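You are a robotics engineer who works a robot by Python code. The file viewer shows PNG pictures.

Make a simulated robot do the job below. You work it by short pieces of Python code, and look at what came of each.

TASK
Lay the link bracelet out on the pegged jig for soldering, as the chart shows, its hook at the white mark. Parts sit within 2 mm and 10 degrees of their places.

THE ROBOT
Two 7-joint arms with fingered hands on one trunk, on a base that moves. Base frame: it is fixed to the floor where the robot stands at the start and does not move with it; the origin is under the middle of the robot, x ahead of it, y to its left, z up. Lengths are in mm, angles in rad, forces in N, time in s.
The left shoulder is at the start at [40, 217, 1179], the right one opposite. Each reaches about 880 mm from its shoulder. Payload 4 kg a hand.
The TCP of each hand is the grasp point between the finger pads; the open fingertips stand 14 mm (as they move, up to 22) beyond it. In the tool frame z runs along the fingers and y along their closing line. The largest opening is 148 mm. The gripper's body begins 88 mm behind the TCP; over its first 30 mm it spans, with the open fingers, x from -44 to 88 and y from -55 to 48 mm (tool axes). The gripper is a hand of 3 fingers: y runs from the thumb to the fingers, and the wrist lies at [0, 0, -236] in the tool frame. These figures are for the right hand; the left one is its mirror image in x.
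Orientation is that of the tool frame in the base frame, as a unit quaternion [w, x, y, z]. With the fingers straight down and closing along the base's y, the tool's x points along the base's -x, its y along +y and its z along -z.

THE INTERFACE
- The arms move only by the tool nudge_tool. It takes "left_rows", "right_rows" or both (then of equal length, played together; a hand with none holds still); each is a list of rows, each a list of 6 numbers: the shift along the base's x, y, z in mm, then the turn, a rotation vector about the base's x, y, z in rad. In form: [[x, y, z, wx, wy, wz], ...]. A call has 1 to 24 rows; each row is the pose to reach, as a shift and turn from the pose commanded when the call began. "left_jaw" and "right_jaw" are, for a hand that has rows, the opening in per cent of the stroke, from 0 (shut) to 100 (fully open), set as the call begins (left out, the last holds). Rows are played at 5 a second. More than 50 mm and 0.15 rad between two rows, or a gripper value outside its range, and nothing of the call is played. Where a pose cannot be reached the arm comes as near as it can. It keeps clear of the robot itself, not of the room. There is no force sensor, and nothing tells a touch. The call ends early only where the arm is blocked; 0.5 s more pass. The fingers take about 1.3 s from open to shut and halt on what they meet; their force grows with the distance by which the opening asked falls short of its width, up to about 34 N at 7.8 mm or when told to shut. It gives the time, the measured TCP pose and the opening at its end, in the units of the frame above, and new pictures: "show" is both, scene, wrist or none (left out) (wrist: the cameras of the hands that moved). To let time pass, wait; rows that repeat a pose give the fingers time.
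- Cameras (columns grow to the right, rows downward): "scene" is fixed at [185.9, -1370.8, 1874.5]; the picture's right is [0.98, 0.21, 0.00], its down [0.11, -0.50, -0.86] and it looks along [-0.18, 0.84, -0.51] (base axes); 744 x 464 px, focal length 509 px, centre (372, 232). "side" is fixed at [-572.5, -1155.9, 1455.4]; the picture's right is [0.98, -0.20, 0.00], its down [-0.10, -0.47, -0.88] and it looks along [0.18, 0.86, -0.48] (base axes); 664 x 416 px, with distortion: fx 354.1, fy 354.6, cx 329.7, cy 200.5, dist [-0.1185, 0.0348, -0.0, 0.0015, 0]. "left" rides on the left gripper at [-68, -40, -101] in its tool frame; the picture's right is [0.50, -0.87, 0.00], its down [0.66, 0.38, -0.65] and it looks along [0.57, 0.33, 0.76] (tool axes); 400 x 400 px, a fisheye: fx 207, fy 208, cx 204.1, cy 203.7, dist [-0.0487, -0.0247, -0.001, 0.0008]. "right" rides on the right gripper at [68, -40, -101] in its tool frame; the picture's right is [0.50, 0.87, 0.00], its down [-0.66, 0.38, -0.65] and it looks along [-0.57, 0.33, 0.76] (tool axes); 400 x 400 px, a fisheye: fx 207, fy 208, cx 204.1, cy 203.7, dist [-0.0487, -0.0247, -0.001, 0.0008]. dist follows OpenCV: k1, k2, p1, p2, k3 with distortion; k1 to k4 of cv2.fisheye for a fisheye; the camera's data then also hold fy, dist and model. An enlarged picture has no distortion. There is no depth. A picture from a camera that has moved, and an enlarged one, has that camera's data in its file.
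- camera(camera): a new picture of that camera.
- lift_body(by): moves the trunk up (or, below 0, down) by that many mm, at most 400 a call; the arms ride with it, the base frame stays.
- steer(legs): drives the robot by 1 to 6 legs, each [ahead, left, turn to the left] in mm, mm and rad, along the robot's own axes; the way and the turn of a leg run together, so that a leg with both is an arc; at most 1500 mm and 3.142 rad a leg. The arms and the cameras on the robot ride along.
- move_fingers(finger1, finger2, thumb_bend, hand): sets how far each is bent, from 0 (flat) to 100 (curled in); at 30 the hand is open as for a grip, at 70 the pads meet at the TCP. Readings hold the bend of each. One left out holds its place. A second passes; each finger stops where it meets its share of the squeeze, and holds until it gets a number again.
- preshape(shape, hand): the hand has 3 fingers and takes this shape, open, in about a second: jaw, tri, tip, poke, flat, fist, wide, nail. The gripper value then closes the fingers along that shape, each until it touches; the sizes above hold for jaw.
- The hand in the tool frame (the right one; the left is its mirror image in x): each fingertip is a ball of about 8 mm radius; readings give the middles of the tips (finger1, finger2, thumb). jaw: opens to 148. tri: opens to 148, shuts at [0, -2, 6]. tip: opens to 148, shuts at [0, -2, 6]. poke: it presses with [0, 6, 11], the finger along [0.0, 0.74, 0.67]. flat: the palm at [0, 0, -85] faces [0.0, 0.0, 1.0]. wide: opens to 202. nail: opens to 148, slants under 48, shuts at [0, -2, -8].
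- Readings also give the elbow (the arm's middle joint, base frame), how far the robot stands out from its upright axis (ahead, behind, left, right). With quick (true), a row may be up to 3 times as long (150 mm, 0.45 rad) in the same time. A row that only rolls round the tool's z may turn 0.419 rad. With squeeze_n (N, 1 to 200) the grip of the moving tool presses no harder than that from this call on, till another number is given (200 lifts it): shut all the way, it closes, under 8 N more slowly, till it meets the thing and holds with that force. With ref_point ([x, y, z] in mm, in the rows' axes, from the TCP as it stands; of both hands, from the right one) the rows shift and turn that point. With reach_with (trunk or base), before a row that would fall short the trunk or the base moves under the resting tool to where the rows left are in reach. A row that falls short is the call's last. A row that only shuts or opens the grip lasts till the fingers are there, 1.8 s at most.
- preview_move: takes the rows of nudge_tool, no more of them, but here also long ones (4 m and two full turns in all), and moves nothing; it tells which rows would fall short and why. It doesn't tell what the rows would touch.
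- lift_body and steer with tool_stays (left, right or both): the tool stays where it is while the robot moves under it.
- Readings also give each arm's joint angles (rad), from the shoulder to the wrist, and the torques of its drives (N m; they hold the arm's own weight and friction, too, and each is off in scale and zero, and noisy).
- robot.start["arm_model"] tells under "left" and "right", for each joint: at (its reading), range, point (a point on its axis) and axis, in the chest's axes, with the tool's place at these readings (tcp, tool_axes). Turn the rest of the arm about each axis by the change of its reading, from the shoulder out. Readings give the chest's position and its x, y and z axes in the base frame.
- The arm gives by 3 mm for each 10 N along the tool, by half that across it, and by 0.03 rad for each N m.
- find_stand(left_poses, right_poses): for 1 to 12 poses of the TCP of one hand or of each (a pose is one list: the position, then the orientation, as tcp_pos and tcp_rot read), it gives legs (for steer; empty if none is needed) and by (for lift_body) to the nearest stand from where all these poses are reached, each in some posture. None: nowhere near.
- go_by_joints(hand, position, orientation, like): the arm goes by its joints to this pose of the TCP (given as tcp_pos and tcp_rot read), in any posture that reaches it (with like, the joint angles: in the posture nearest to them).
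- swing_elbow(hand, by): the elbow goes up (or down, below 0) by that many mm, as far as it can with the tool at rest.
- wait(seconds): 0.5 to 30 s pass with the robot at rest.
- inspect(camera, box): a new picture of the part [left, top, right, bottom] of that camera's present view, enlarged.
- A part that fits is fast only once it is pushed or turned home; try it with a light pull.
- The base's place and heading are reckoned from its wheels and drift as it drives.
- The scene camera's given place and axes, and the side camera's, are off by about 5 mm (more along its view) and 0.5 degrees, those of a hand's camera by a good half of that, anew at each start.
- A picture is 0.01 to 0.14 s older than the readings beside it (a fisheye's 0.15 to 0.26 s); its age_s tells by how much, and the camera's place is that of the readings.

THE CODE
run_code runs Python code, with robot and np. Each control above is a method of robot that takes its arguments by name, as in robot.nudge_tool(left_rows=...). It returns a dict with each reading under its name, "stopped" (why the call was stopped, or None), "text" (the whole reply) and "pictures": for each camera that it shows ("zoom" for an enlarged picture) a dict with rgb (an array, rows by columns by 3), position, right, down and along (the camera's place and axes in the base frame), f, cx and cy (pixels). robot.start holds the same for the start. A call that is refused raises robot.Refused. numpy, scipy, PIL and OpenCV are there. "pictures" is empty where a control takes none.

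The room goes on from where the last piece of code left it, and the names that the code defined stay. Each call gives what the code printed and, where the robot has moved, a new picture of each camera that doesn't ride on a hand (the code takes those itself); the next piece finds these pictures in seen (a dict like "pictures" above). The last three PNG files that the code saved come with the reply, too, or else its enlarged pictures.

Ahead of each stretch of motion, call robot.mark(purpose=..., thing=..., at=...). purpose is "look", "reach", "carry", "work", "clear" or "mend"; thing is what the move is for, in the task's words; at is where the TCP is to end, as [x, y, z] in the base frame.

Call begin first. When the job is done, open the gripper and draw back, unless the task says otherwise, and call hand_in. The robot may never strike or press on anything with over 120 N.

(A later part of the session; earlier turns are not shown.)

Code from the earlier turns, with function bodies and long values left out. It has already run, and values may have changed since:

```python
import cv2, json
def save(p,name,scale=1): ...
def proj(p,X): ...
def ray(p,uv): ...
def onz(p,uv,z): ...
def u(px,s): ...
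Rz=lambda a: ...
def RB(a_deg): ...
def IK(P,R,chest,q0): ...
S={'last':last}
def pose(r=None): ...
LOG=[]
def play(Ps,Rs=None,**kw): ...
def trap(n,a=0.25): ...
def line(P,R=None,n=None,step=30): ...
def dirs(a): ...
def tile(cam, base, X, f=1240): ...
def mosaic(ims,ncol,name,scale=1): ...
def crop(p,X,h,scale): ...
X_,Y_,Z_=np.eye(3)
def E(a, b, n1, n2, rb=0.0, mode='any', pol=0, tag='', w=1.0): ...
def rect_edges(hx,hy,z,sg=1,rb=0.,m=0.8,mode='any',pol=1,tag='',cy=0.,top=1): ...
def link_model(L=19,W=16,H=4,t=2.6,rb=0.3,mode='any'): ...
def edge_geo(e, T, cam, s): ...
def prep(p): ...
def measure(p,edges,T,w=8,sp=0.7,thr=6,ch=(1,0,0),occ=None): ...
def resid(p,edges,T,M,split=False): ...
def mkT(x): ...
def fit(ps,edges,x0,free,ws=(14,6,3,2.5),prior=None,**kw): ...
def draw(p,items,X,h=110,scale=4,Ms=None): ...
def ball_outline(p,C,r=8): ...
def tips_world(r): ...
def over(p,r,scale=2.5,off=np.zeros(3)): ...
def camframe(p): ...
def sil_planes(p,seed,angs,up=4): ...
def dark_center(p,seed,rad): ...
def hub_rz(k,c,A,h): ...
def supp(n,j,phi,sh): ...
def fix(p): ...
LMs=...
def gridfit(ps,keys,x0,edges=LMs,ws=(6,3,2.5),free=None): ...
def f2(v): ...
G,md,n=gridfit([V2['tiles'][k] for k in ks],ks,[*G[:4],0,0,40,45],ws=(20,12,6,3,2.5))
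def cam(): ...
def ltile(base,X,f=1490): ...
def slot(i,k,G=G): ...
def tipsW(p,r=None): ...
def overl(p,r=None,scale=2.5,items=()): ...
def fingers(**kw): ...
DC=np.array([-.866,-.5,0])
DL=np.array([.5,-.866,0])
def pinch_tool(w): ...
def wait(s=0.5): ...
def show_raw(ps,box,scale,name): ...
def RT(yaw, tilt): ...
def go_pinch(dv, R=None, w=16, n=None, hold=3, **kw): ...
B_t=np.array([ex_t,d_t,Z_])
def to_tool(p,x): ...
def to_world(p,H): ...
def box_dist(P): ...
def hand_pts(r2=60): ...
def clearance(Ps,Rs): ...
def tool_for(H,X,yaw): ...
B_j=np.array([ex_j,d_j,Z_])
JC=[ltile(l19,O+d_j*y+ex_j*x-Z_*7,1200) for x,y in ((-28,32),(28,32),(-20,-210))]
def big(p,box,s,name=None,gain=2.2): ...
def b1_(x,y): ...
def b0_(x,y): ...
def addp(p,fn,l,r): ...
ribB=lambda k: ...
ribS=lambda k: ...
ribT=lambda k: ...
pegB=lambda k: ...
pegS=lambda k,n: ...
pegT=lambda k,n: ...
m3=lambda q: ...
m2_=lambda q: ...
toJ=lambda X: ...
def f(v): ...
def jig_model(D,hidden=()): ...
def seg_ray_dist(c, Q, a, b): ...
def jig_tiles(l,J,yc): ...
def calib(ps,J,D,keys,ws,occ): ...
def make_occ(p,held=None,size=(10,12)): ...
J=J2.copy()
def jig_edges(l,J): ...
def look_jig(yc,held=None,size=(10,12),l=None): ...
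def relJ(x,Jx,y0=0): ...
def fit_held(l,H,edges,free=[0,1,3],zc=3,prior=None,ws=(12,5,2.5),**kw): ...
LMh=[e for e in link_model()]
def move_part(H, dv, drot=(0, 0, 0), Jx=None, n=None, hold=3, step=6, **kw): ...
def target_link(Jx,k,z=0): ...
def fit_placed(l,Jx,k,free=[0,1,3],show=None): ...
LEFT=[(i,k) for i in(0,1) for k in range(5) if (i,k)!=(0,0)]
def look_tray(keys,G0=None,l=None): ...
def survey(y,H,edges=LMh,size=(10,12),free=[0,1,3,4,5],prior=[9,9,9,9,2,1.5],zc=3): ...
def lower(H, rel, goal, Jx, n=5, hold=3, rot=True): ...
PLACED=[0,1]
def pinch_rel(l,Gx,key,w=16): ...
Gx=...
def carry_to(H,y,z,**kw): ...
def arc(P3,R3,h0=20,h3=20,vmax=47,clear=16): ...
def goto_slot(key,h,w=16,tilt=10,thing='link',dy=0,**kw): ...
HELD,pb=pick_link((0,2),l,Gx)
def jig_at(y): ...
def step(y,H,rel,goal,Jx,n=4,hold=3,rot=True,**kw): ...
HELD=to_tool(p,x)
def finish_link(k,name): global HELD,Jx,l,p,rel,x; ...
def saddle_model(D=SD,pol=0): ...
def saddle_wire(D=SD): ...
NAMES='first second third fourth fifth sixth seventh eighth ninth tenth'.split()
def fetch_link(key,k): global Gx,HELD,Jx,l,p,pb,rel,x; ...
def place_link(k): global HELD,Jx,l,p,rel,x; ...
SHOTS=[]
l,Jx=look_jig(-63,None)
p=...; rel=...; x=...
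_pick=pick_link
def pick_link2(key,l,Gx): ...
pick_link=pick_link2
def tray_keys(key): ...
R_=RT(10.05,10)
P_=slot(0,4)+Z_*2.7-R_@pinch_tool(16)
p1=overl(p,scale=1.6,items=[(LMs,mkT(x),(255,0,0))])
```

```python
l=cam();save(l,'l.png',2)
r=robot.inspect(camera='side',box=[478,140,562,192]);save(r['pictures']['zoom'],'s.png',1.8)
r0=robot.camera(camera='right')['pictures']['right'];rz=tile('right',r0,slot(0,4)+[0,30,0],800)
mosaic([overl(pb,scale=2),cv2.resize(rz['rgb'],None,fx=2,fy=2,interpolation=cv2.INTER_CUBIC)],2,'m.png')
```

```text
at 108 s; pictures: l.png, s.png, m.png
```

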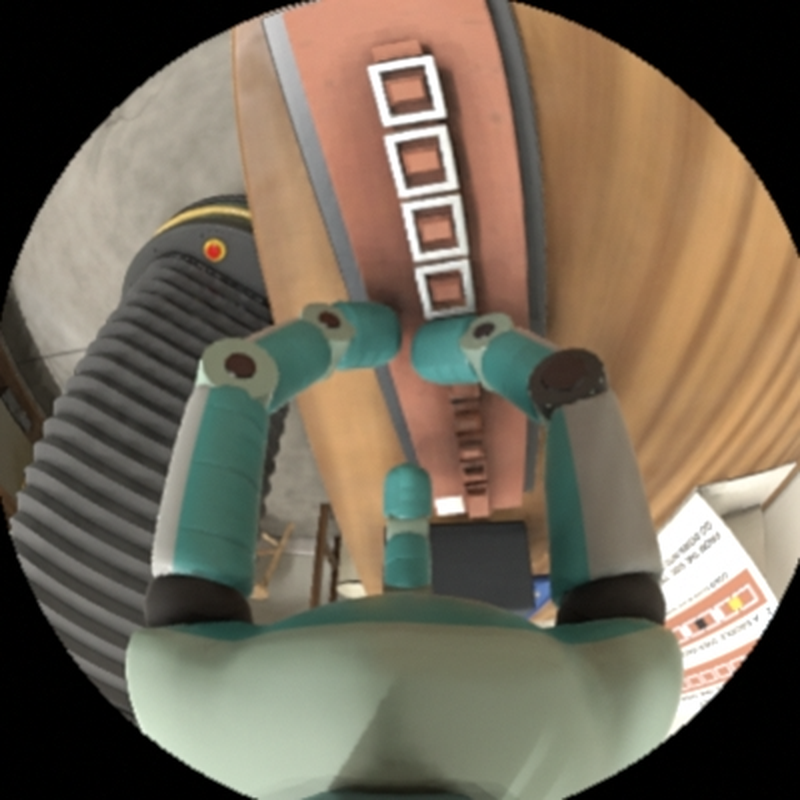

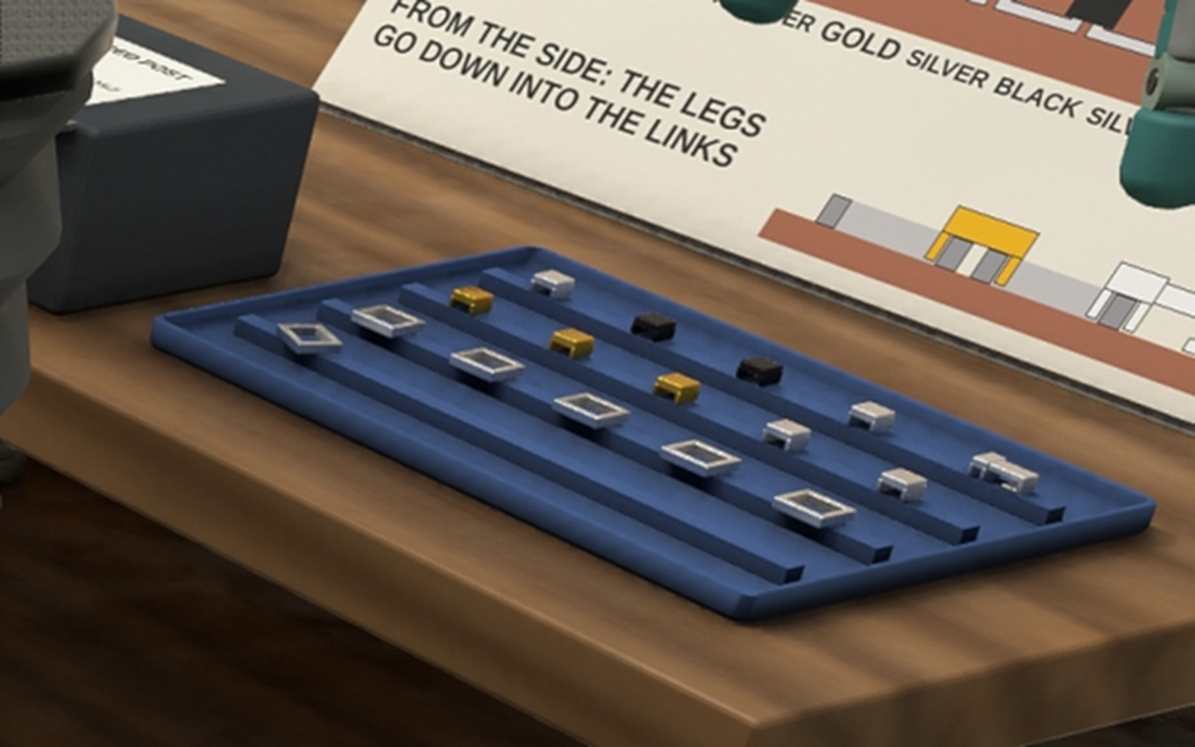

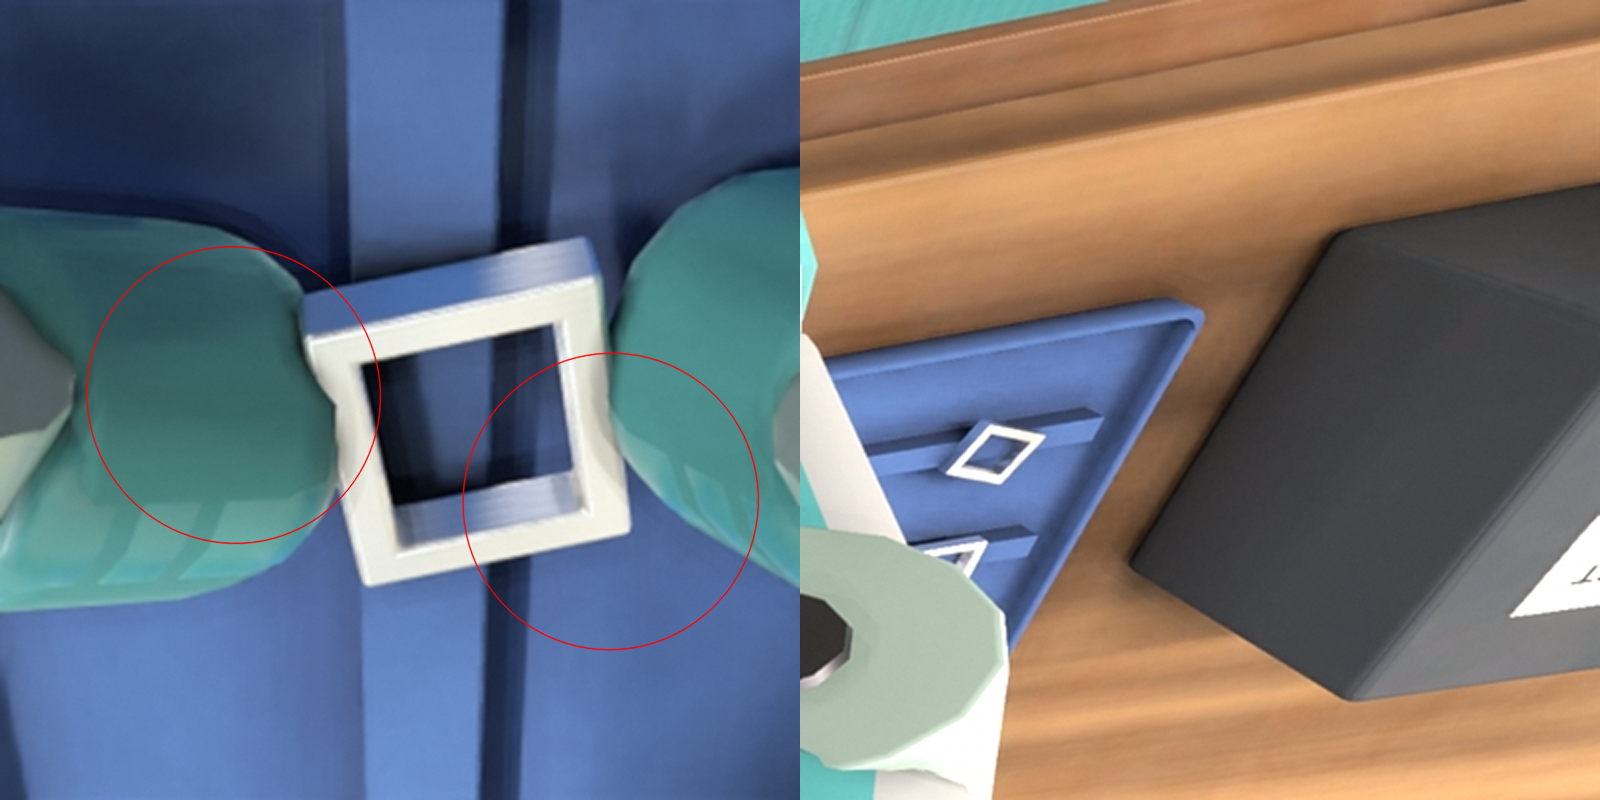

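```python
J0=J.copy()
A_=onz(l,u([(406,90),(421,162),(435,230),(445,288)],2),J[2]+4);print(A_)
dv=A_[0]-A_[3];yaw=np.degrees(np.arctan2(-dv[0],dv[1]));print(yaw)
J=np.r_[A_[0,:2],J0[2],yaw,0,0]
T=[ltile(l,mkT(J)[1]+mkT(J)[0]@np.array([0,y_,0]),f_) for y_,f_ in((-30,420),(-150,600))]
xj,inf=fit(T,jig_edges(l,J),J,[0,1,2,3],ws=(14,8,4),prior=[3,3,2,1,.2,.2],sp=2.,thr=4,occ=make_occ(l));print(xj,inf['n'],inf['med']);J=xj
l,Jx=look_jig(-84,None,l=l)
for k in PLACED: fit_placed(l,Jx,k,[0,1,3])
Rj,tj=mkT(Jx);print('tips in jig frame',(tipsW(l)-tj)@Rj+[0,84,0],S['last']['left_fingertips'],S['last']['left_bend'])
c0=mkT(J0)[1]+mkT(J0)[0]@np.array([0,-95,0]);c1=tj+Rj@np.array([0,-95,0]);print('centre was',c0,'now',c1)
pz=ltile(l,tj+Rj@np.array([0,-80,5]),600);save({'rgb':overl(pz,scale=2.5)},'m.png')
```

```text
[[432.79 650.84 831.45]
 [439.84 630.71 831.45]
 [447.11 611.27 831.45]
 [453.78 592.79 831.45]]
19.883591553736345
[433.18 650.84 827.91  20.37   0.     0.  ] 207 0.07687120335395234
jig [433.15 650.89 827.97  20.38  -0.    -0.25] 529 0.09
link 0 [ 0.2   0.12 -0.   -1.19 -0.01 -0.  ] 43 0.92
link 1 [-0.33 -0.32  0.    0.58  0.   -0.  ] 102 0.24
link 2 [-0.1   0.19  0.   -0.38 -0.    0.  ] 114 0.37
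link 3 [-0.37  0.41  0.    0.56  0.   -0.  ] 99 0.34
tips in jig frame [[-24.65  10.34   8.42]
 [-28.03 -59.51  16.65]
 [ -5.16   3.04  13.21]] [[-13.4, 3.2, 5.3], [51.1, 29.2, 6.2], [0.1, -12.7, 1.0]] [68.0, 42.0, 64.0]
centre was [539.05 576.5  827.27] now [466.23 561.84 827.97]
at 108 s; pictures: m.png
```

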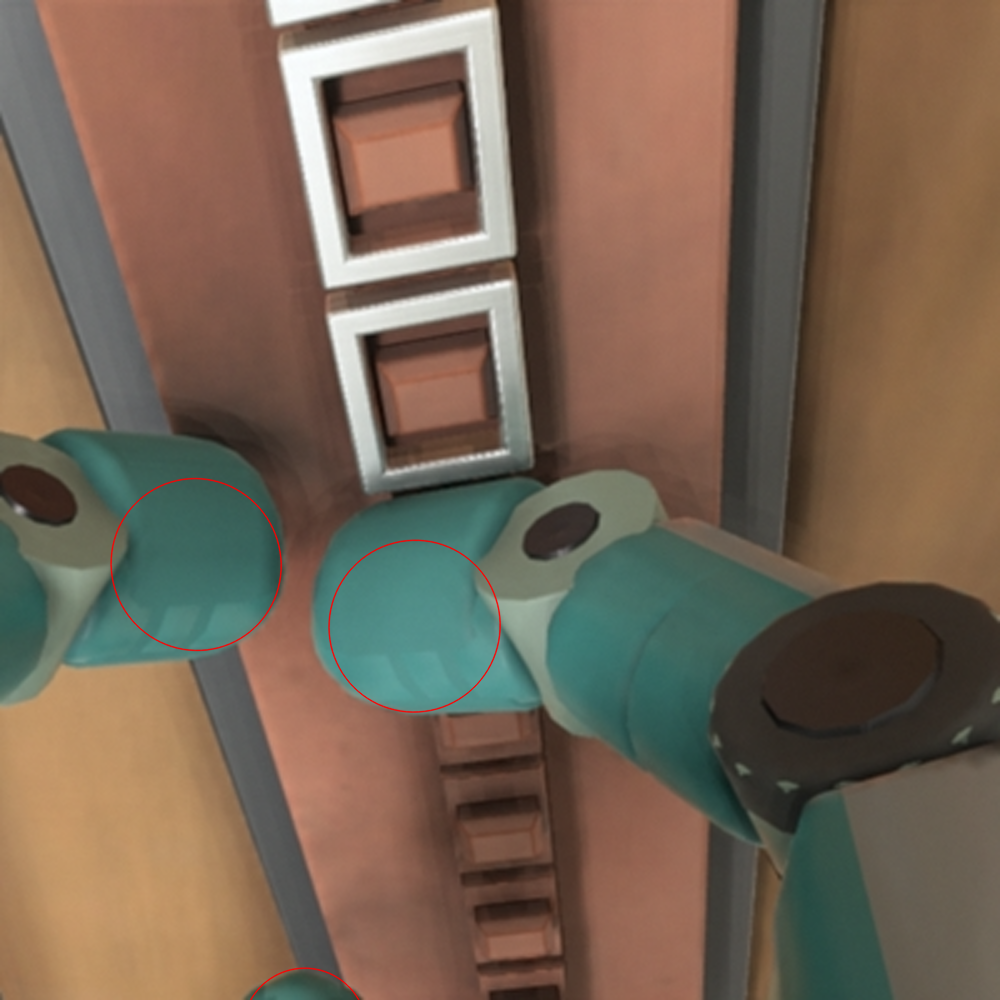

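```python
# block and base heights from the first close-ups
Jold=np.array([522.64,670.07,827.45,9.95,.11,-.01]);Ro_,to_=mkT(Jold)
def on_plane_x(p_,uv,xx):
    d=ray(p_,uv)[0]@Ro_;c=(p_['position']-to_)@Ro_;return c+d*(xx-c[0])/d[0]
print('block foot',on_plane_x(JC[0],u((386,297),1.5),-27),on_plane_x(JC[1],u((887-600,285),1.5),27))
print('base corner',[((onz(JC[0],u((268,190),1.5),to_[2]-z)-to_)@Ro_) for z in(18.7,)])
J=Jx.copy();J[4:]=0
S['joff']=S['P']-l['tcp']
robot.mark(purpose='mend',thing='jig, back to its place',at=[float(v) for v in l['tcp']+[0,0,25]])
r=play([S['P']+[0,0,z] for z in(5,15,25)])
Rj,tj=mkT(J);Rg=RB(J[3]-30)
GP=np.array([11.8*-1,-95,-8.7+6.2])   # TCP in the jig's frame for the side grip
print('thumb side',(Rg@np.array([0,-1,0]))@Rj)
Ps,Rs=line(tj+Rj@(GP+[0,0,32])+S['joff'],Rg,n=7)
r=play(Ps+Ps[-1:]*3,Rs+Rs[-1:]*3,left_jaw=80);print(r['left_bend'],r['left_fingertips'])
l,Jx=look_jig(-95,None);Rj,tj=mkT(Jx);print('tcp in jig',(l['tcp']-tj)@Rj,'tips',(tipsW(l)-tj)@Rj);save(l,'l.png',2)
```

```text
block foot [-27.    39.8  -19.51] [ 27.    40.13 -19.28]
base corner [array([[-36.3 ,  45.23, -18.78]])]
t 109.0 stopped None tcp [447.  565.7 868.5] err [-1.39 -1.15  1.23] rot err deg [0.02 0.33 0.08]
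thumb side [ 1. -0.  0.]
t 111.0 stopped None tcp [454.6 559.5 858.5] err [-2.34  0.23  1.68] rot err deg [-0.12  0.22 -0.18]
[38.0, 38.0, 39.0] [[-58.5, 32.2, 5.9], [57.9, 33.0, 6.4], [-0.3, -67.2, 6.1]]
jig [433.16 651.48 827.42  20.42  -0.11  -0.7 ] 580 0.15
tcp in jig [-11.79 -92.94  30.64] tips [[ -43.76  -33.97   25.35]
 [ -45.04 -151.24   24.54]
 [  55.29  -92.71   23.57]]
at 111 s; pictures: scene, side, l.png
```

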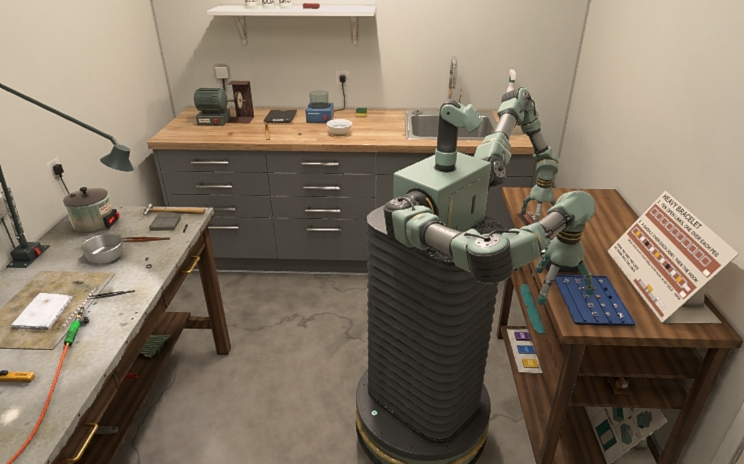

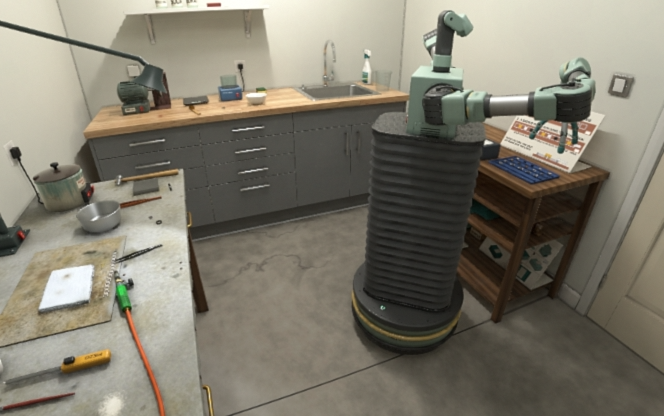

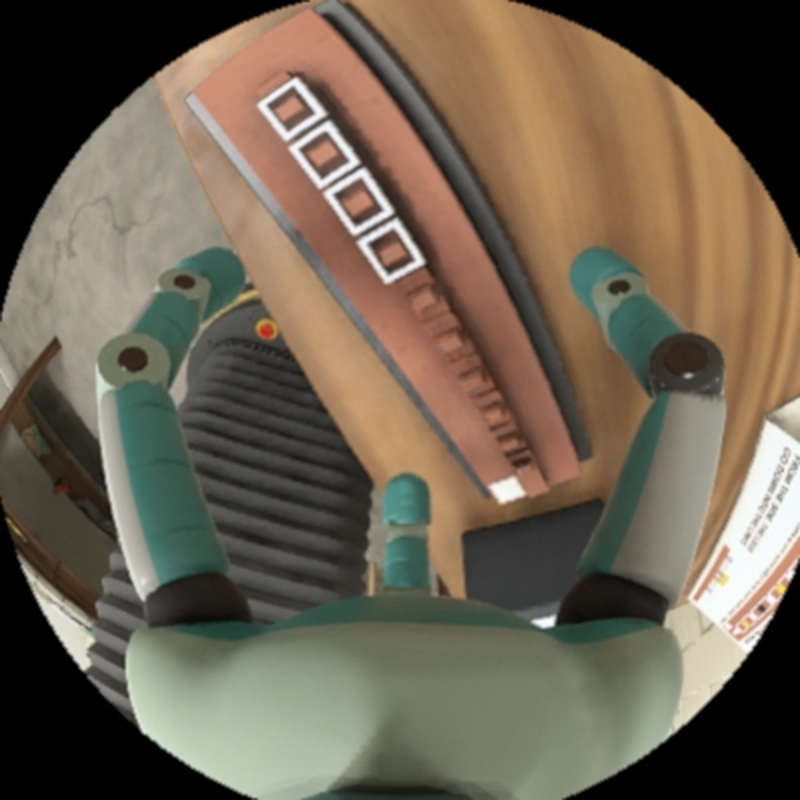

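```python
robot.mark(purpose='mend',thing='jig, back to its place',at=[float(v) for v in l['tcp']-[0,0,34]])
Ps,Rs=line(S['P']-[0,0,33.8],n=5);r=play(Ps+Ps[-1:]*1,Rs+Rs[-1:]*1,squeeze_n=12)
r=play([S['P']]*6,left_jaw=40);print(r['left_bend'],r['left_fingertips'],r['left_finger_gap'])
l,Jx=look_jig(-95,None);Rj,tj=mkT(Jx);print('tcp in jig',(l['tcp']-tj)@Rj,'tips',(tipsW(l)-tj)@Rj);save(l,'l.png',2)
```

```text
t 112.4 stopped None tcp [454.7 559.  824.7] err [-2.24 -0.27  1.68] rot err deg [-0.19  0.13 -0.18]
t 115.0 stopped None tcp [452.2 558.7 822.5] err [-4.74 -0.57 -0.52] rot err deg [ 0.01  0.41 -0.02]
[56.0, 56.0, 50.0] [[-28.1, 19.2, 4.6], [28.4, 19.2, 5.7], [-0.2, -46.3, 5.7]] 65.1
jig [432.36 651.43 828.65  20.22  -0.01  -0.13] 573 0.24
tcp in jig [-13.68 -93.51  -3.92] tips [[ -32.81  -65.07   -8.37]
 [ -32.89 -122.45   -9.45]
 [  32.54  -93.15  -10.06]]
at 115 s; pictures: scene, side, l.png
```

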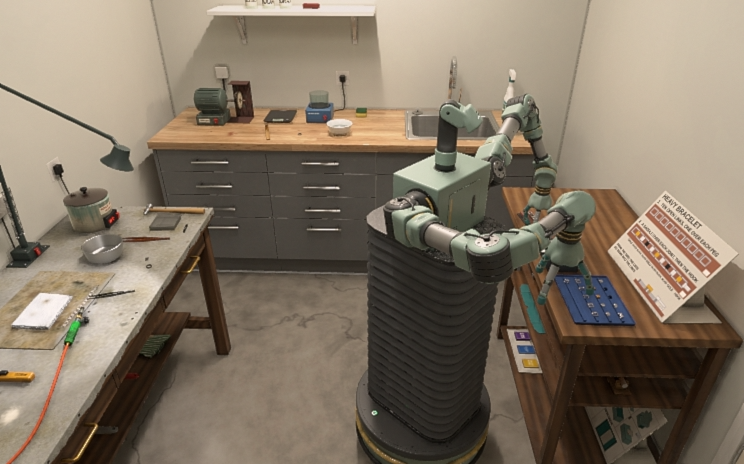

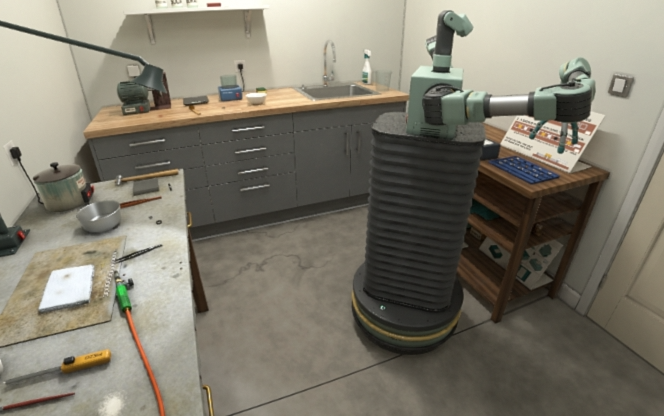

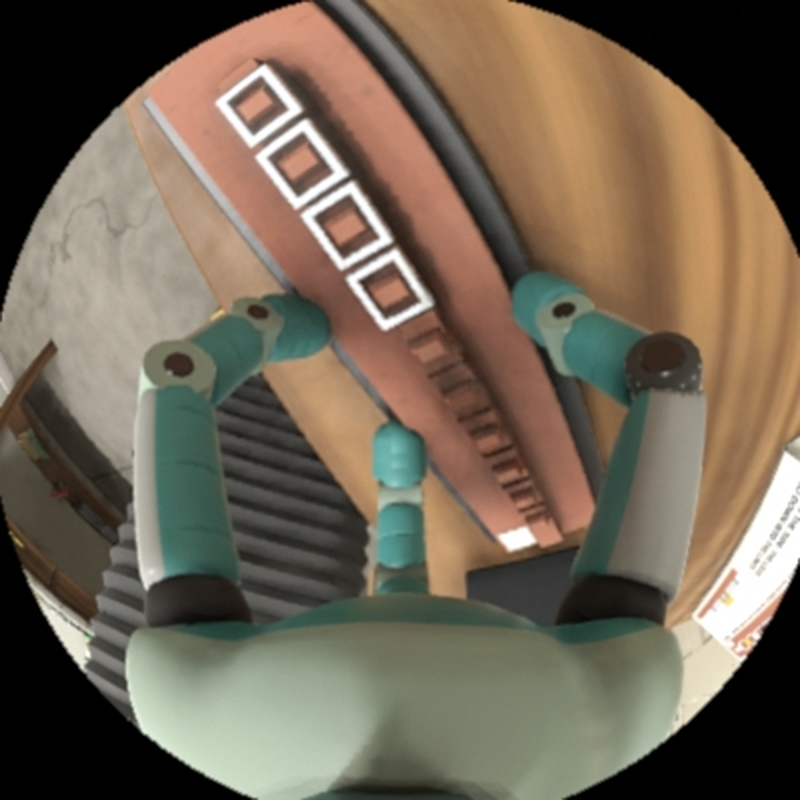

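```python
tin=(l['tcp']-tj)@Rj;R00,t00=mkT(np.r_[521.6,670.8,Jx[2],9.95,0,0]);dv=(t00+R00@tin-l['tcp'])*[1,1,0];print(dv)
robot.mark(purpose='mend',thing='jig, back to its place',at=[float(v) for v in l['tcp']+dv])
Ps,Rs=line(S['P']+dv+[1,0,.5],Rz(np.radians(9.95-Jx[3]))@S['R'],n=12);r=play(Ps+Ps[-1:]*3,Rs+Rs[-1:]*3);print(r['left_bend'],r['left_fingertips'],r['left_finger_gap'])
J=np.r_[t00,9.95,0,0];l=cam();save(l,'l.png',2)
T=[ltile(l,mkT(J)[1]+mkT(J)[0]@np.array([0,y_,0]),f_) for y_,f_ in((-30,300),(-150,400))]
xj,inf=fit(T,jig_edges(l,J),J,[0,1,2,3],ws=(14,8,4),prior=[3,3,2,1,.2,.2],sp=2.,thr=4,occ=make_occ(l));print(xj,inf['n'],inf['med'])
```

```text
[72.43 17.38  0.  ]
t 118.1 stopped None tcp [524.  575.6 823.7] err [-6.37 -1.05  0.18] rot err deg [0.29 0.35 0.44]
[57.0, 57.0, 50.0] [[-26.4, 22.1, 5.0], [25.8, 20.7, 5.2], [0.4, -43.8, 6.0]] 62.9
Traceback (most recent call last):
  File "code77", line 6, in <module>
    T=[ltile(l,mkT(J)[1]+mkT(J)[0]@np.array([0,y_,0]),f_) for y_,f_ in((-30,300),(-150,400))]
       ~~~~~^^^^^^^^^^^^^^^^^^^^^^^^^^^^^^^^^^^^^^^^^^^^^
  File "code27", line 6, in ltile
    return fix(tile('left',base,X,f))
               ~~~~^^^^^^^^^^^^^^^^^
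  File "code16", line 13, in tile
    return robot.inspect(camera=cam,box=box)['pictures']['zoom']
           ~~~~~~~~~~~~~^^^^^^^^^^^^^^^^^^^^
Refused: -1 is not a number from 0 to 400
at 118 s; pictures: scene, side, l.png
```

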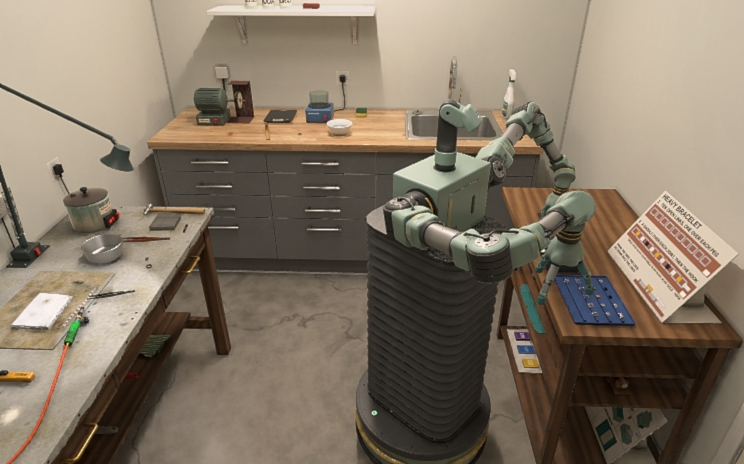

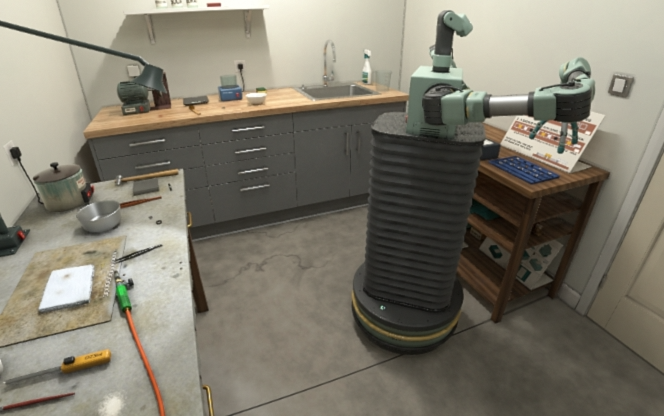

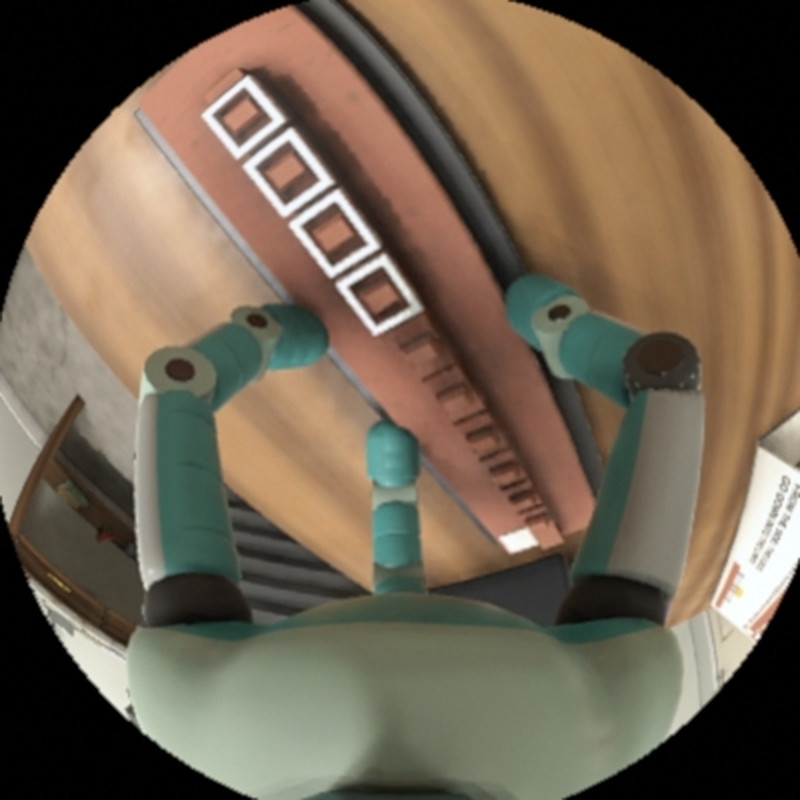

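```python
def tile(cam,base,X,f=1240):
    uv=proj(base,X)[0];d=np.asarray(X,float)-base['position']
    z=d@base['along'];a=d@base['right']/z;b=d@base['down']/z;h=200/f
    dirs_=[base['along']+base['right']*(a+i*h)+base['down']*(b+j*h) for i,j in((-1,0),(1,0),(0,-1),(0,1))]
    uvs=proj(base,base['position']+100*np.array(dirs_))
    hw=min((uvs[1,0]-uvs[0,0]),(uvs[3,1]-uvs[2,1]))/2;uv=np.clip(uv,5,395)
    box=[int(np.clip(round(v),0,400)) for v in(uv[0]-hw,uv[1]-hw,uv[0]+hw,uv[1]+hw)]
    return robot.inspect(camera=cam,box=box)['pictures']['zoom']
robot.mark(purpose='clear',thing='jig',at=[float(v) for v in l['tcp']+[0,0,35]])
r=play([S['P']]*3+[S['P']+[0,0,z] for z in(4,14,26,34,36,36,36)],left_jaw=70,squeeze_n=200);print(r['left_bend'],r['left_fingertips'])
l=cam()
A_=onz(l,u([(290,106),(325,155),(359,203),(391,251)],2),J[2]+4)
msk=None
T=[ltile(l,mkT(J)[1]+mkT(J)[0]@np.array([0,y_,0]),f_) for y_,f_ in((-30,300),(-150,400))]
xj,inf=fit(T,jig_edges(l,J),J,[0,1,2,3],ws=(14,8,4),prior=[3,3,2,1,.2,.2],sp=2.,thr=4,occ=make_occ(l));print(xj,inf['n'],inf['med']);J=xj
l,Jx=look_jig(-60,None,l=l)
for k in PLACED: fit_placed(l,Jx,k,[0,1,3])
save({'rgb':overl(T[0],scale=2.2,items=[(jig_edges(l,Jx),mkT(Jx),(0,0,255))]+[(LMs,target_link(Jx,k),(0,255,0)) for k in PLACED])},'m.png')
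```

```text
t 121.3 stopped None tcp [529.1 576.4 859.9] err [-1.27 -0.25  0.38] rot err deg [ 0.25 -0.06  0.03]
[42.0, 42.0, 42.0] [[-51.3, 30.4, 6.0], [51.9, 29.8, 5.9], [-0.4, -59.1, 5.6]]
[515.37 670.6  828.35  11.85   0.     0.  ] 361 0.16335306600896457
jig [515.91 670.51 828.53  11.71   0.01  -0.36] 443 0.16
link 0 [-0.46 -0.66  0.    0.33  0.    0.  ] 125 0.34
link 1 [-0.38 -0.6   0.    0.55  0.    0.  ] 131 0.88
link 2 [-0.34 -0.11  0.    0.6   0.    0.  ] 128 0.45
link 3 [-0.36  0.23  0.    0.75  0.    0.  ] 123 0.62
at 121 s; pictures: scene, side, m.png
```

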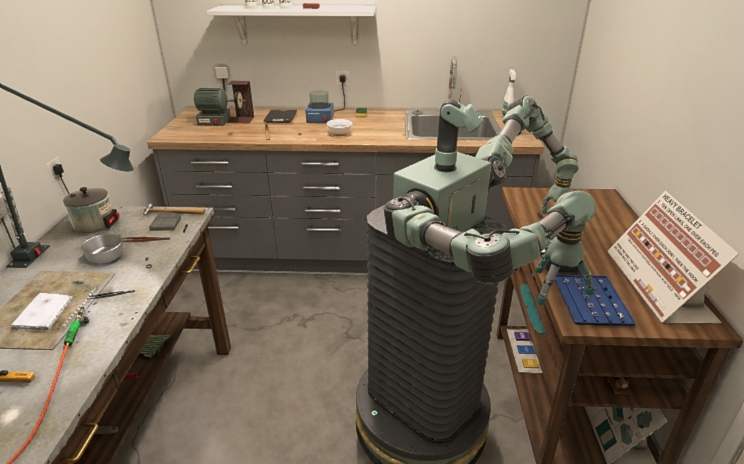

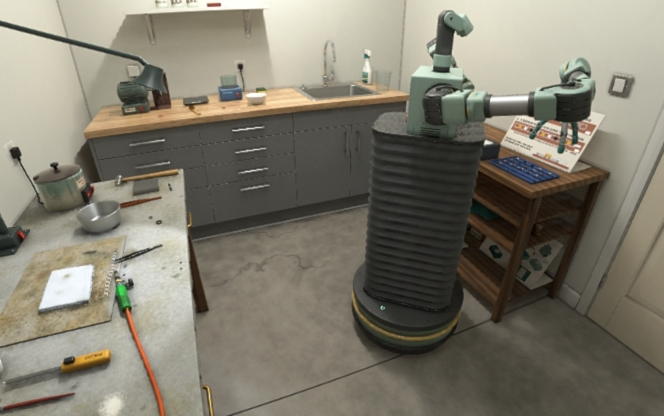

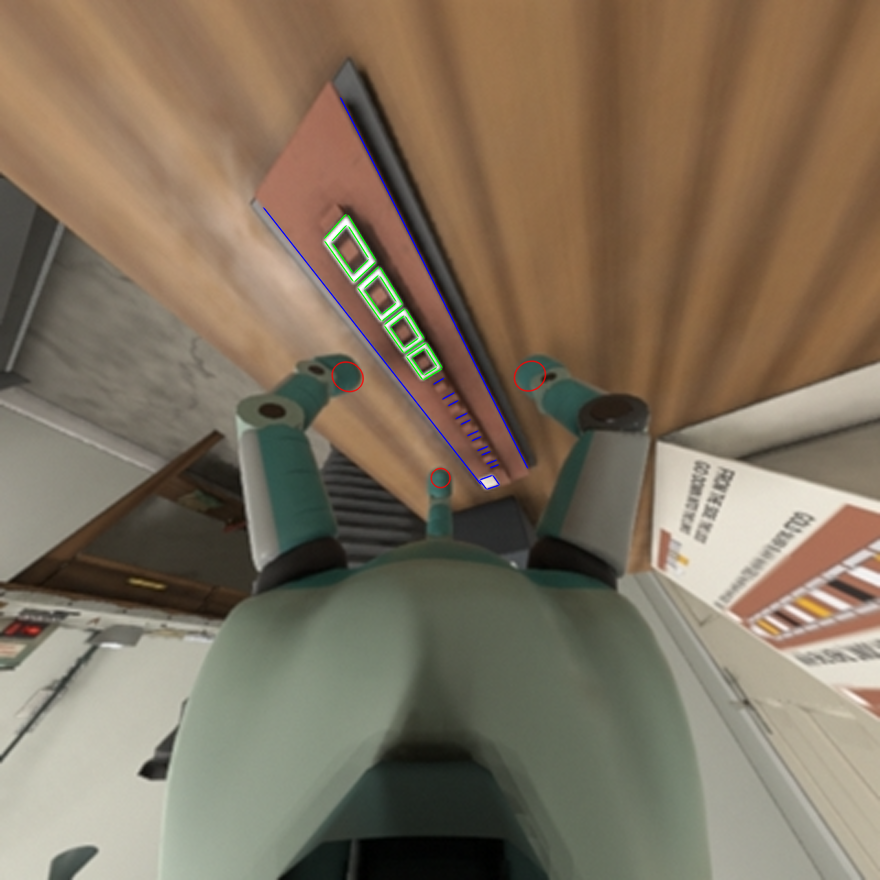

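```python
J=Jx.copy();J[4:]=0;J[2]=828.0;ex_j,d_j=dirs(J[3]);B_j=np.array([ex_j,d_j,Z_])
S['joff']=np.array([1.8,0.2,-1.0])+(np.array([522.64,670.07,827.45])-[521.6,670.8,828.0])
LEFT.append((0,4))
r0=robot.camera(camera='right')['pictures']['right'];rz=tile('right',r0,slot(0,4)+[0,0,2],1490)
a=np.asarray(rz['rgb']);msk=(a[...,0]>200)&(a[...,2]>180);n,lab,st,cen=cv2.connectedComponentsWithStats(msk.astype(np.uint8))
i=min([i for i in range(1,n) if st[i,4]>200],key=lambda i:np.linalg.norm(cen[i]-200));X=onz(rz,cen[i],816)[0]
best=min((fit(rz,LMs,[X[0],X[1],812,yw],[0,1,3],ws=(8,4,2.5)) for yw in(20,30,40)),key=lambda t:-t[1]['n']+100*t[1]['med']);print(best[0],best[1]['n'],best[1]['med'])
rz0=tile('right',r0,slot(1,0)+[0,0,2],1490);X=onz(rz0,[200,200],816)[0];x10,inf=fit(rz0,LMs,np.r_[slot(1,0)[:2]+[1,-3],812,10],[0,1,3],ws=(12,6,2.5));print(x10[:3]-slot(1,0),inf['n'],inf['med'])
XL=np.r_[best[0][:2]-(x10[:3]-slot(1,0))[:2],slot(0,4)[2],best[0][3],0,0];print((XL[:3]-slot(0,4))@B_t.T,XL[3])
R_=RT(XL[3],10);print('clearance',clearance([XL[:3]+Z_*2.7-R_@pinch_tool(16)],[R_]))
save({'rgb':draw(rz,[(LMs,mkT(best[0]),(255,0,0))],best[0][:3],70,5)},'m.png')
```

```text
[539.34 187.31 812.    -5.67   0.     0.  ] 111 0.6330310064218264
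[ 0.39 -3.25  1.59] 131 0.18292699491615352
[-0.46 -2.8   0.  ] -5.670023421256304
clearance 15.805002705058769
at 121 s; pictures: m.png
```

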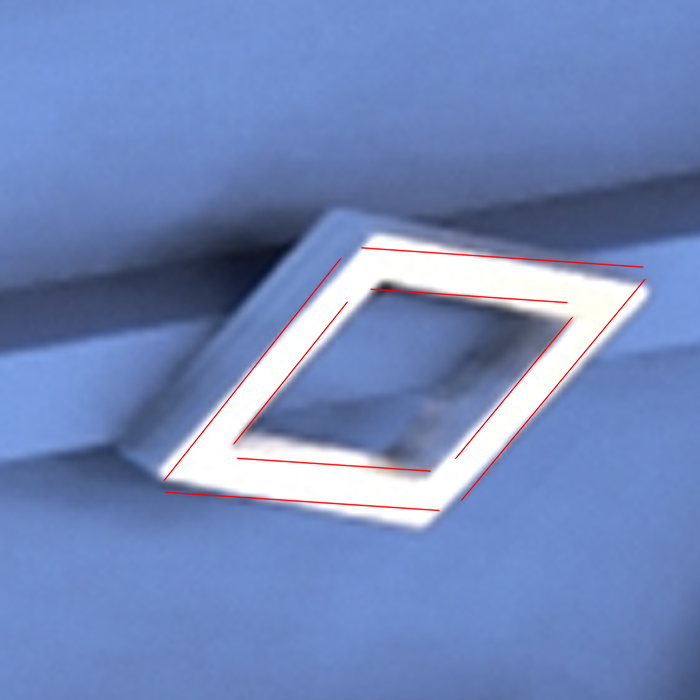

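```python
xx,inf=fit(rz,LMs,[*best[0][:3],-14],[0,1,3],ws=(5,3,2.5));print(xx,inf['n'],inf['med'])
XL=np.r_[xx[:2]-(x10[:3]-slot(1,0))[:2],slot(0,4)[2],xx[3],0,0];print((XL[:3]-slot(0,4))@B_t.T,XL[3])
assert inf['n']>110 and inf['med']<.3
robot.mark(purpose='reach',thing='fifth link',at=[float(v) for v in XL[:3]+[0,-9,9]])
fingers(finger1=62.4,thumb_bend=62.4)
R_=RT(XL[3],10);P_=XL[:3]+Z_*15+S['toff']-R_@pinch_tool(16)
Ps,Rs=arc(P_,R_,h0=30,h3=70);r=play(Ps+Ps[-1:]*4,Rs+Rs[-1:]*4,squeeze_n=3);print(r['left_bend'],r['left_fingertips'])
l,Gx=look_tray([(1,3),(1,4),(1,2)])
p=ltile(l,XL[:3]+(Gx-G)[:3]+[0,0,3],1300);xl,inf=fit(p,LMs,np.r_[XL[:3]+(Gx-G)[:3],XL[3],0,0],[0,1,3],ws=(30,14,6,2.5));print(xl,inf['n'],inf['med'],(xl[:3]-slot(0,4,Gx))@B_t.T)
save({'rgb':overl(p,scale=2,items=[(LMs,mkT(xl),(255,0,0))])},'m.png')
```

```text
[539.51 187.35 812.   -12.19   0.     0.  ] 131 0.25298946934986427
[-0.29 -2.8   0.  ] -12.192072164139898
t 122.3 None bend [61.0, 42.0, 62.0] tips [[-21.8, 11.8, 5.9], [-0.5, -23.9, 5.7]] dist 41.57
arc len 447 rows 14 step 43 up 30 150 clear 11 top 915
t 125.9 stopped None tcp [537.  181.3 832.2] err [-2.69 -1.08  1.01] rot err deg [ 0.06  0.14 -0.02]
[62.0, 42.0, 62.0] [[-19.9, 11.8, 6.4], [51.9, 29.8, 5.9], [-0.5, -23.9, 5.7]]
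tray [571.49  16.29 811.    10.41   0.     0.  ] 0.21 217
[539.66 191.9  811.   -12.09   0.     0.  ] 114 0.3899829436585923 [ 0.43 -1.53 -0.01]
at 126 s; pictures: scene, side, m.png
```

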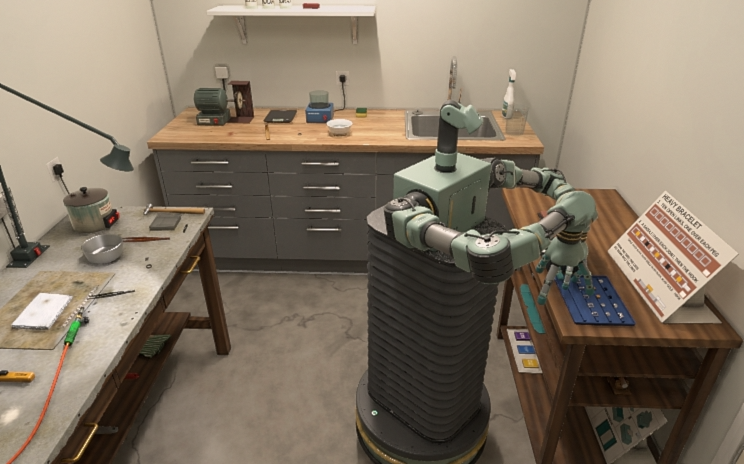

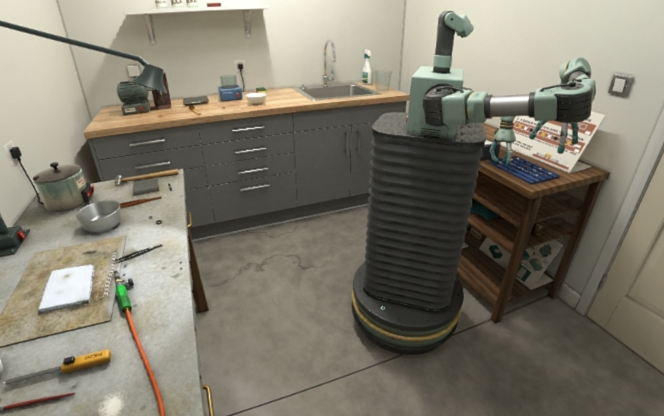

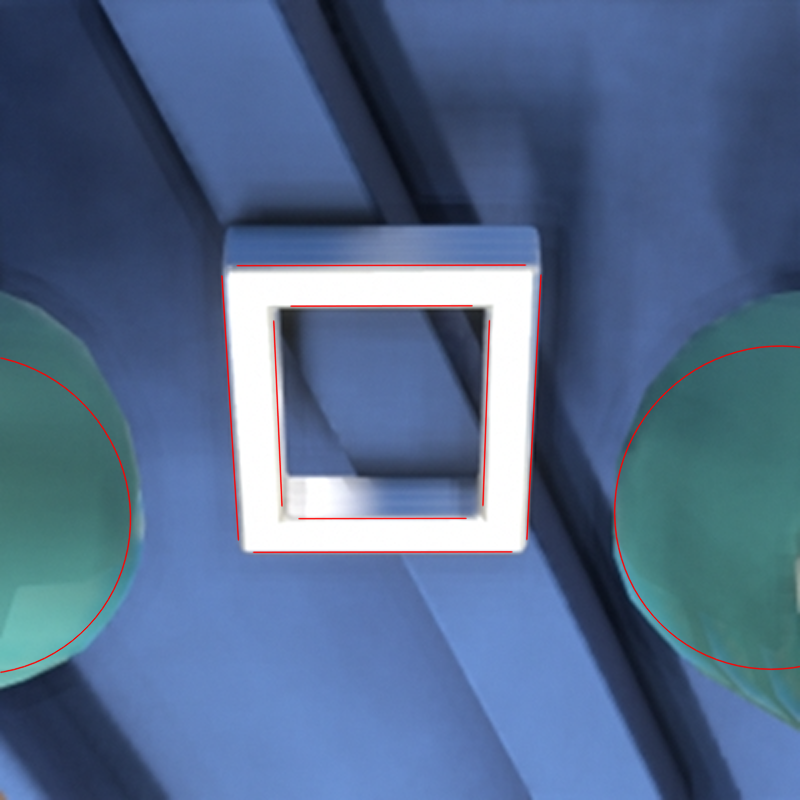

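```python
def tip_edges(l,w=16):
    # sideways places (tool, along DL) of the two pads' inner edges, from the picture
    C=l['tcp']+l['Rt']@(pinch_tool(w)+DC*1.5);p=ltile(l,C,1100);a=np.asarray(p['rgb']).astype(np.float32)
    sc=np.minimum(a[...,1]-a[...,0]-10,a[...,1]-a[...,2]+14);m=cv2.morphologyEx((sc>0).astype(np.uint8),cv2.MORPH_OPEN,np.ones((5,5),np.uint8))
    c=proj(p,C)[0];yy,xx=np.nonzero(m);ok=np.abs(yy-c[1])<45;out=[]
    for s in(-1,1):
        q=ok&(s*(xx-c[0])>0);xs=xx[q];ys=yy[q];e=xs.max() if s<0 else xs.min();yc=ys[np.abs(xs-e)<=3].mean()
        d=ray(p,[e-s*.5,yc])[0];X=p['position']+d*((C-p['position'])@p['along'])/(d@p['along']);out.append(((X-C)@l['Rt']@DL,(X-C)@(-p['down'])))
    return np.array(out)
print(tip_edges(l))
Bl=np.array([*dirs(xl[3]),Z_]);Bl=np.array([dirs(xl[3])[0],dirs(xl[3])[1],Z_])
rel=(l['tcp']+l['Rt']@pinch_tool(16)-xl[:3])@Bl.T;print(rel);cmd=np.array([0,.4,2.3])-rel
off_l=xl[:3]-slot(0,4,Gx)
go_pinch(cmd@Bl,n=4,hold=3)
l,Gx=look_tray([(1,3),(1,4),(1,2)],Gx)
p=ltile(l,slot(0,4,Gx)+off_l+[0,0,3],1300);xl,inf=fit(p,LMs,np.r_[slot(0,4,Gx)+off_l,xl[3],0,0],[0,1,3],ws=(20,10,5,2.5))
rel=(l['tcp']+l['Rt']@pinch_tool(16)-xl[:3])@Bl.T;print('pinch rel',rel,inf['n'],inf['med'],tip_edges(l))
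assert abs(rel[0])<1 and 1.2<rel[2]<3.3 and abs(rel[1])<2
H0=to_tool(p,xl)
fingers(finger1=65.0,thumb_bend=65.0)
def held_check(H,edges=LMh,zc=3,nmin=85,free=[0,1,3,4,5]):
    l=cam();x0=to_world(l,H);p=ltile(l,x0[:3]+[0,0,zc],1300);res=[]
    for dy in(0,-8,8):
        x,inf=fit(p,edges,x0+[0,0,0,dy,0,0],[0,1,3],ws=(24,12,5));x,inf=fit(p,edges,x,free,prior=[9,9,9,9,3,2],ws=(4,2.5));res.append((inf['n']-60*inf['med'],x,inf))
        if inf['n']>=nmin and inf['med']<.45: break
    _,x,inf=max(res,key=lambda t:t[0]);ok=inf['n']>=nmin and inf['med']<.6
    print('held',ok,'moved',(x-x0)[:3]@mkT(x0)[0],(x-x0)[3:],inf['n'],round(inf['med'],2),'tips',np.array(S['last']['left_fingertips'])[[0,2]].tolist());return l,p,x,ok
l,pa,x,ok=held_check(H0)
save({'rgb':overl(pa,scale=2,items=[(LMs,mkT(x),(255,0,0))])},'m.png')
```

```text
[[-11.71   1.51]
 [ 12.35   1.11]]
[-0.6  -2.53 12.28]
t 127.4 stopped None tcp [537.6 184.1 822. ] err [-3.29 -1.02  0.79] rot err deg [ 0.06  0.14 -0.02]
tray [570.79  17.18 812.11  10.45   0.01   0.  ] 0.22 119
pinch rel [0.22 0.75 2.81] 114 0.3280066093245115 [[-11.59   1.42]
 [ 12.47   1.49]]
t 128.8 None bend [64.0, 42.0, 65.0] tips [[-17.0, 9.8, 6.4], [-0.3, -16.7, 7.1]] dist 31.33
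held True moved [-0.01 -0.01  0.  ] [ 0.08  0.14 -0.12] 138 0.18 tips [[-17.0, 9.8, 6.4], [-0.3, -16.7, 7.1]]
at 129 s; pictures: scene, side, m.png
```

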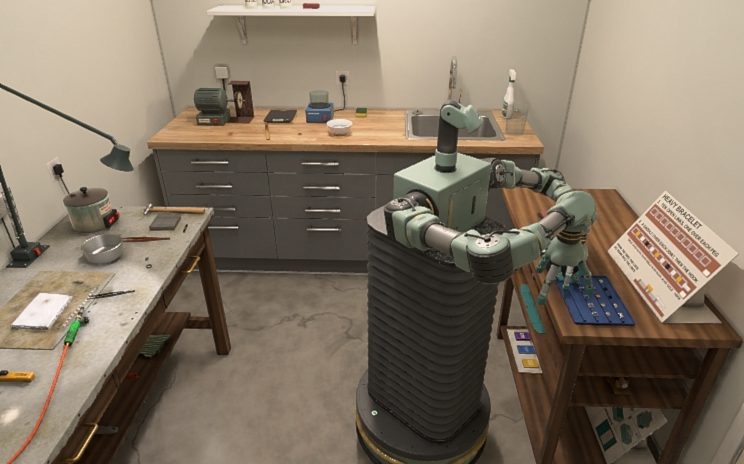

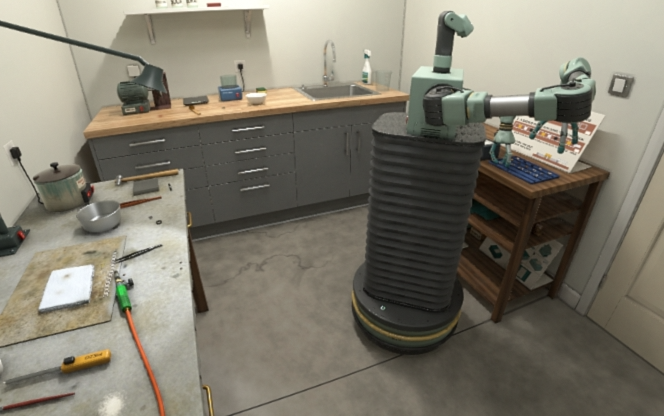

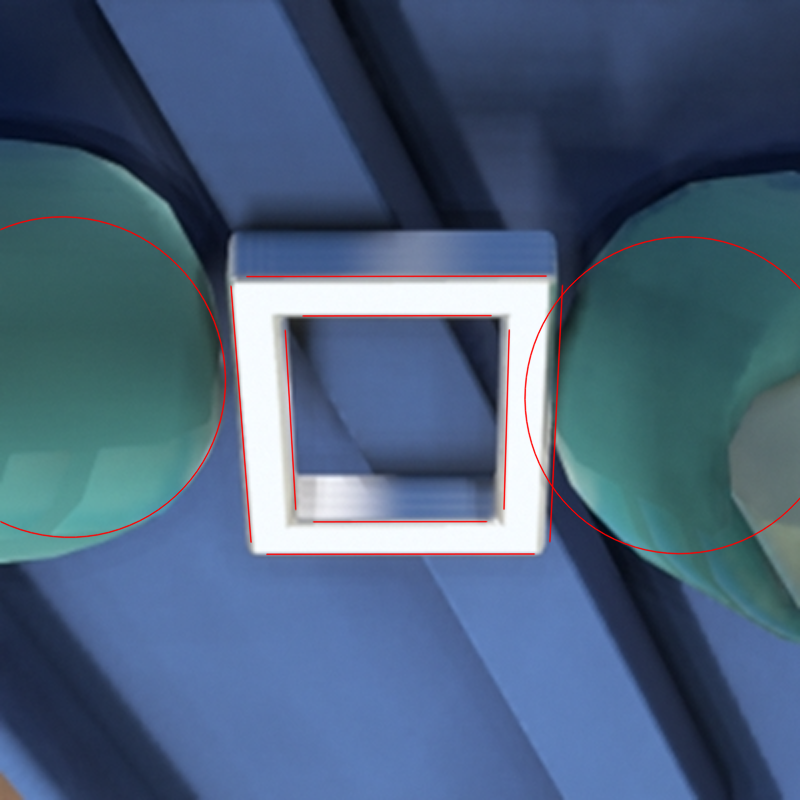

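```python
wait(1.0)
l,pa,x,ok=held_check(H0);print(tip_edges(l))
save({'rgb':overl(pa,scale=2,items=[(LMs,mkT(x),(255,0,0))])},'m.png')
```

```text
t 129.8 bend [65.0, 42.0, 65.0] tips [[-14.4, 8.9, 6.2], [-0.3, -16.7, 7.1]] dist 29.24 [537.6, 184.1, 822.1]
held True moved [ 0.3  -0.42  0.  ] [ 1.99  0.17 -0.69] 122 0.29 tips [[-14.4, 8.9, 6.2], [-0.3, -16.7, 7.1]]
[[-7.5  -1.95]
 [ 7.17 -1.17]]
at 130 s; pictures: scene, side, m.png
```

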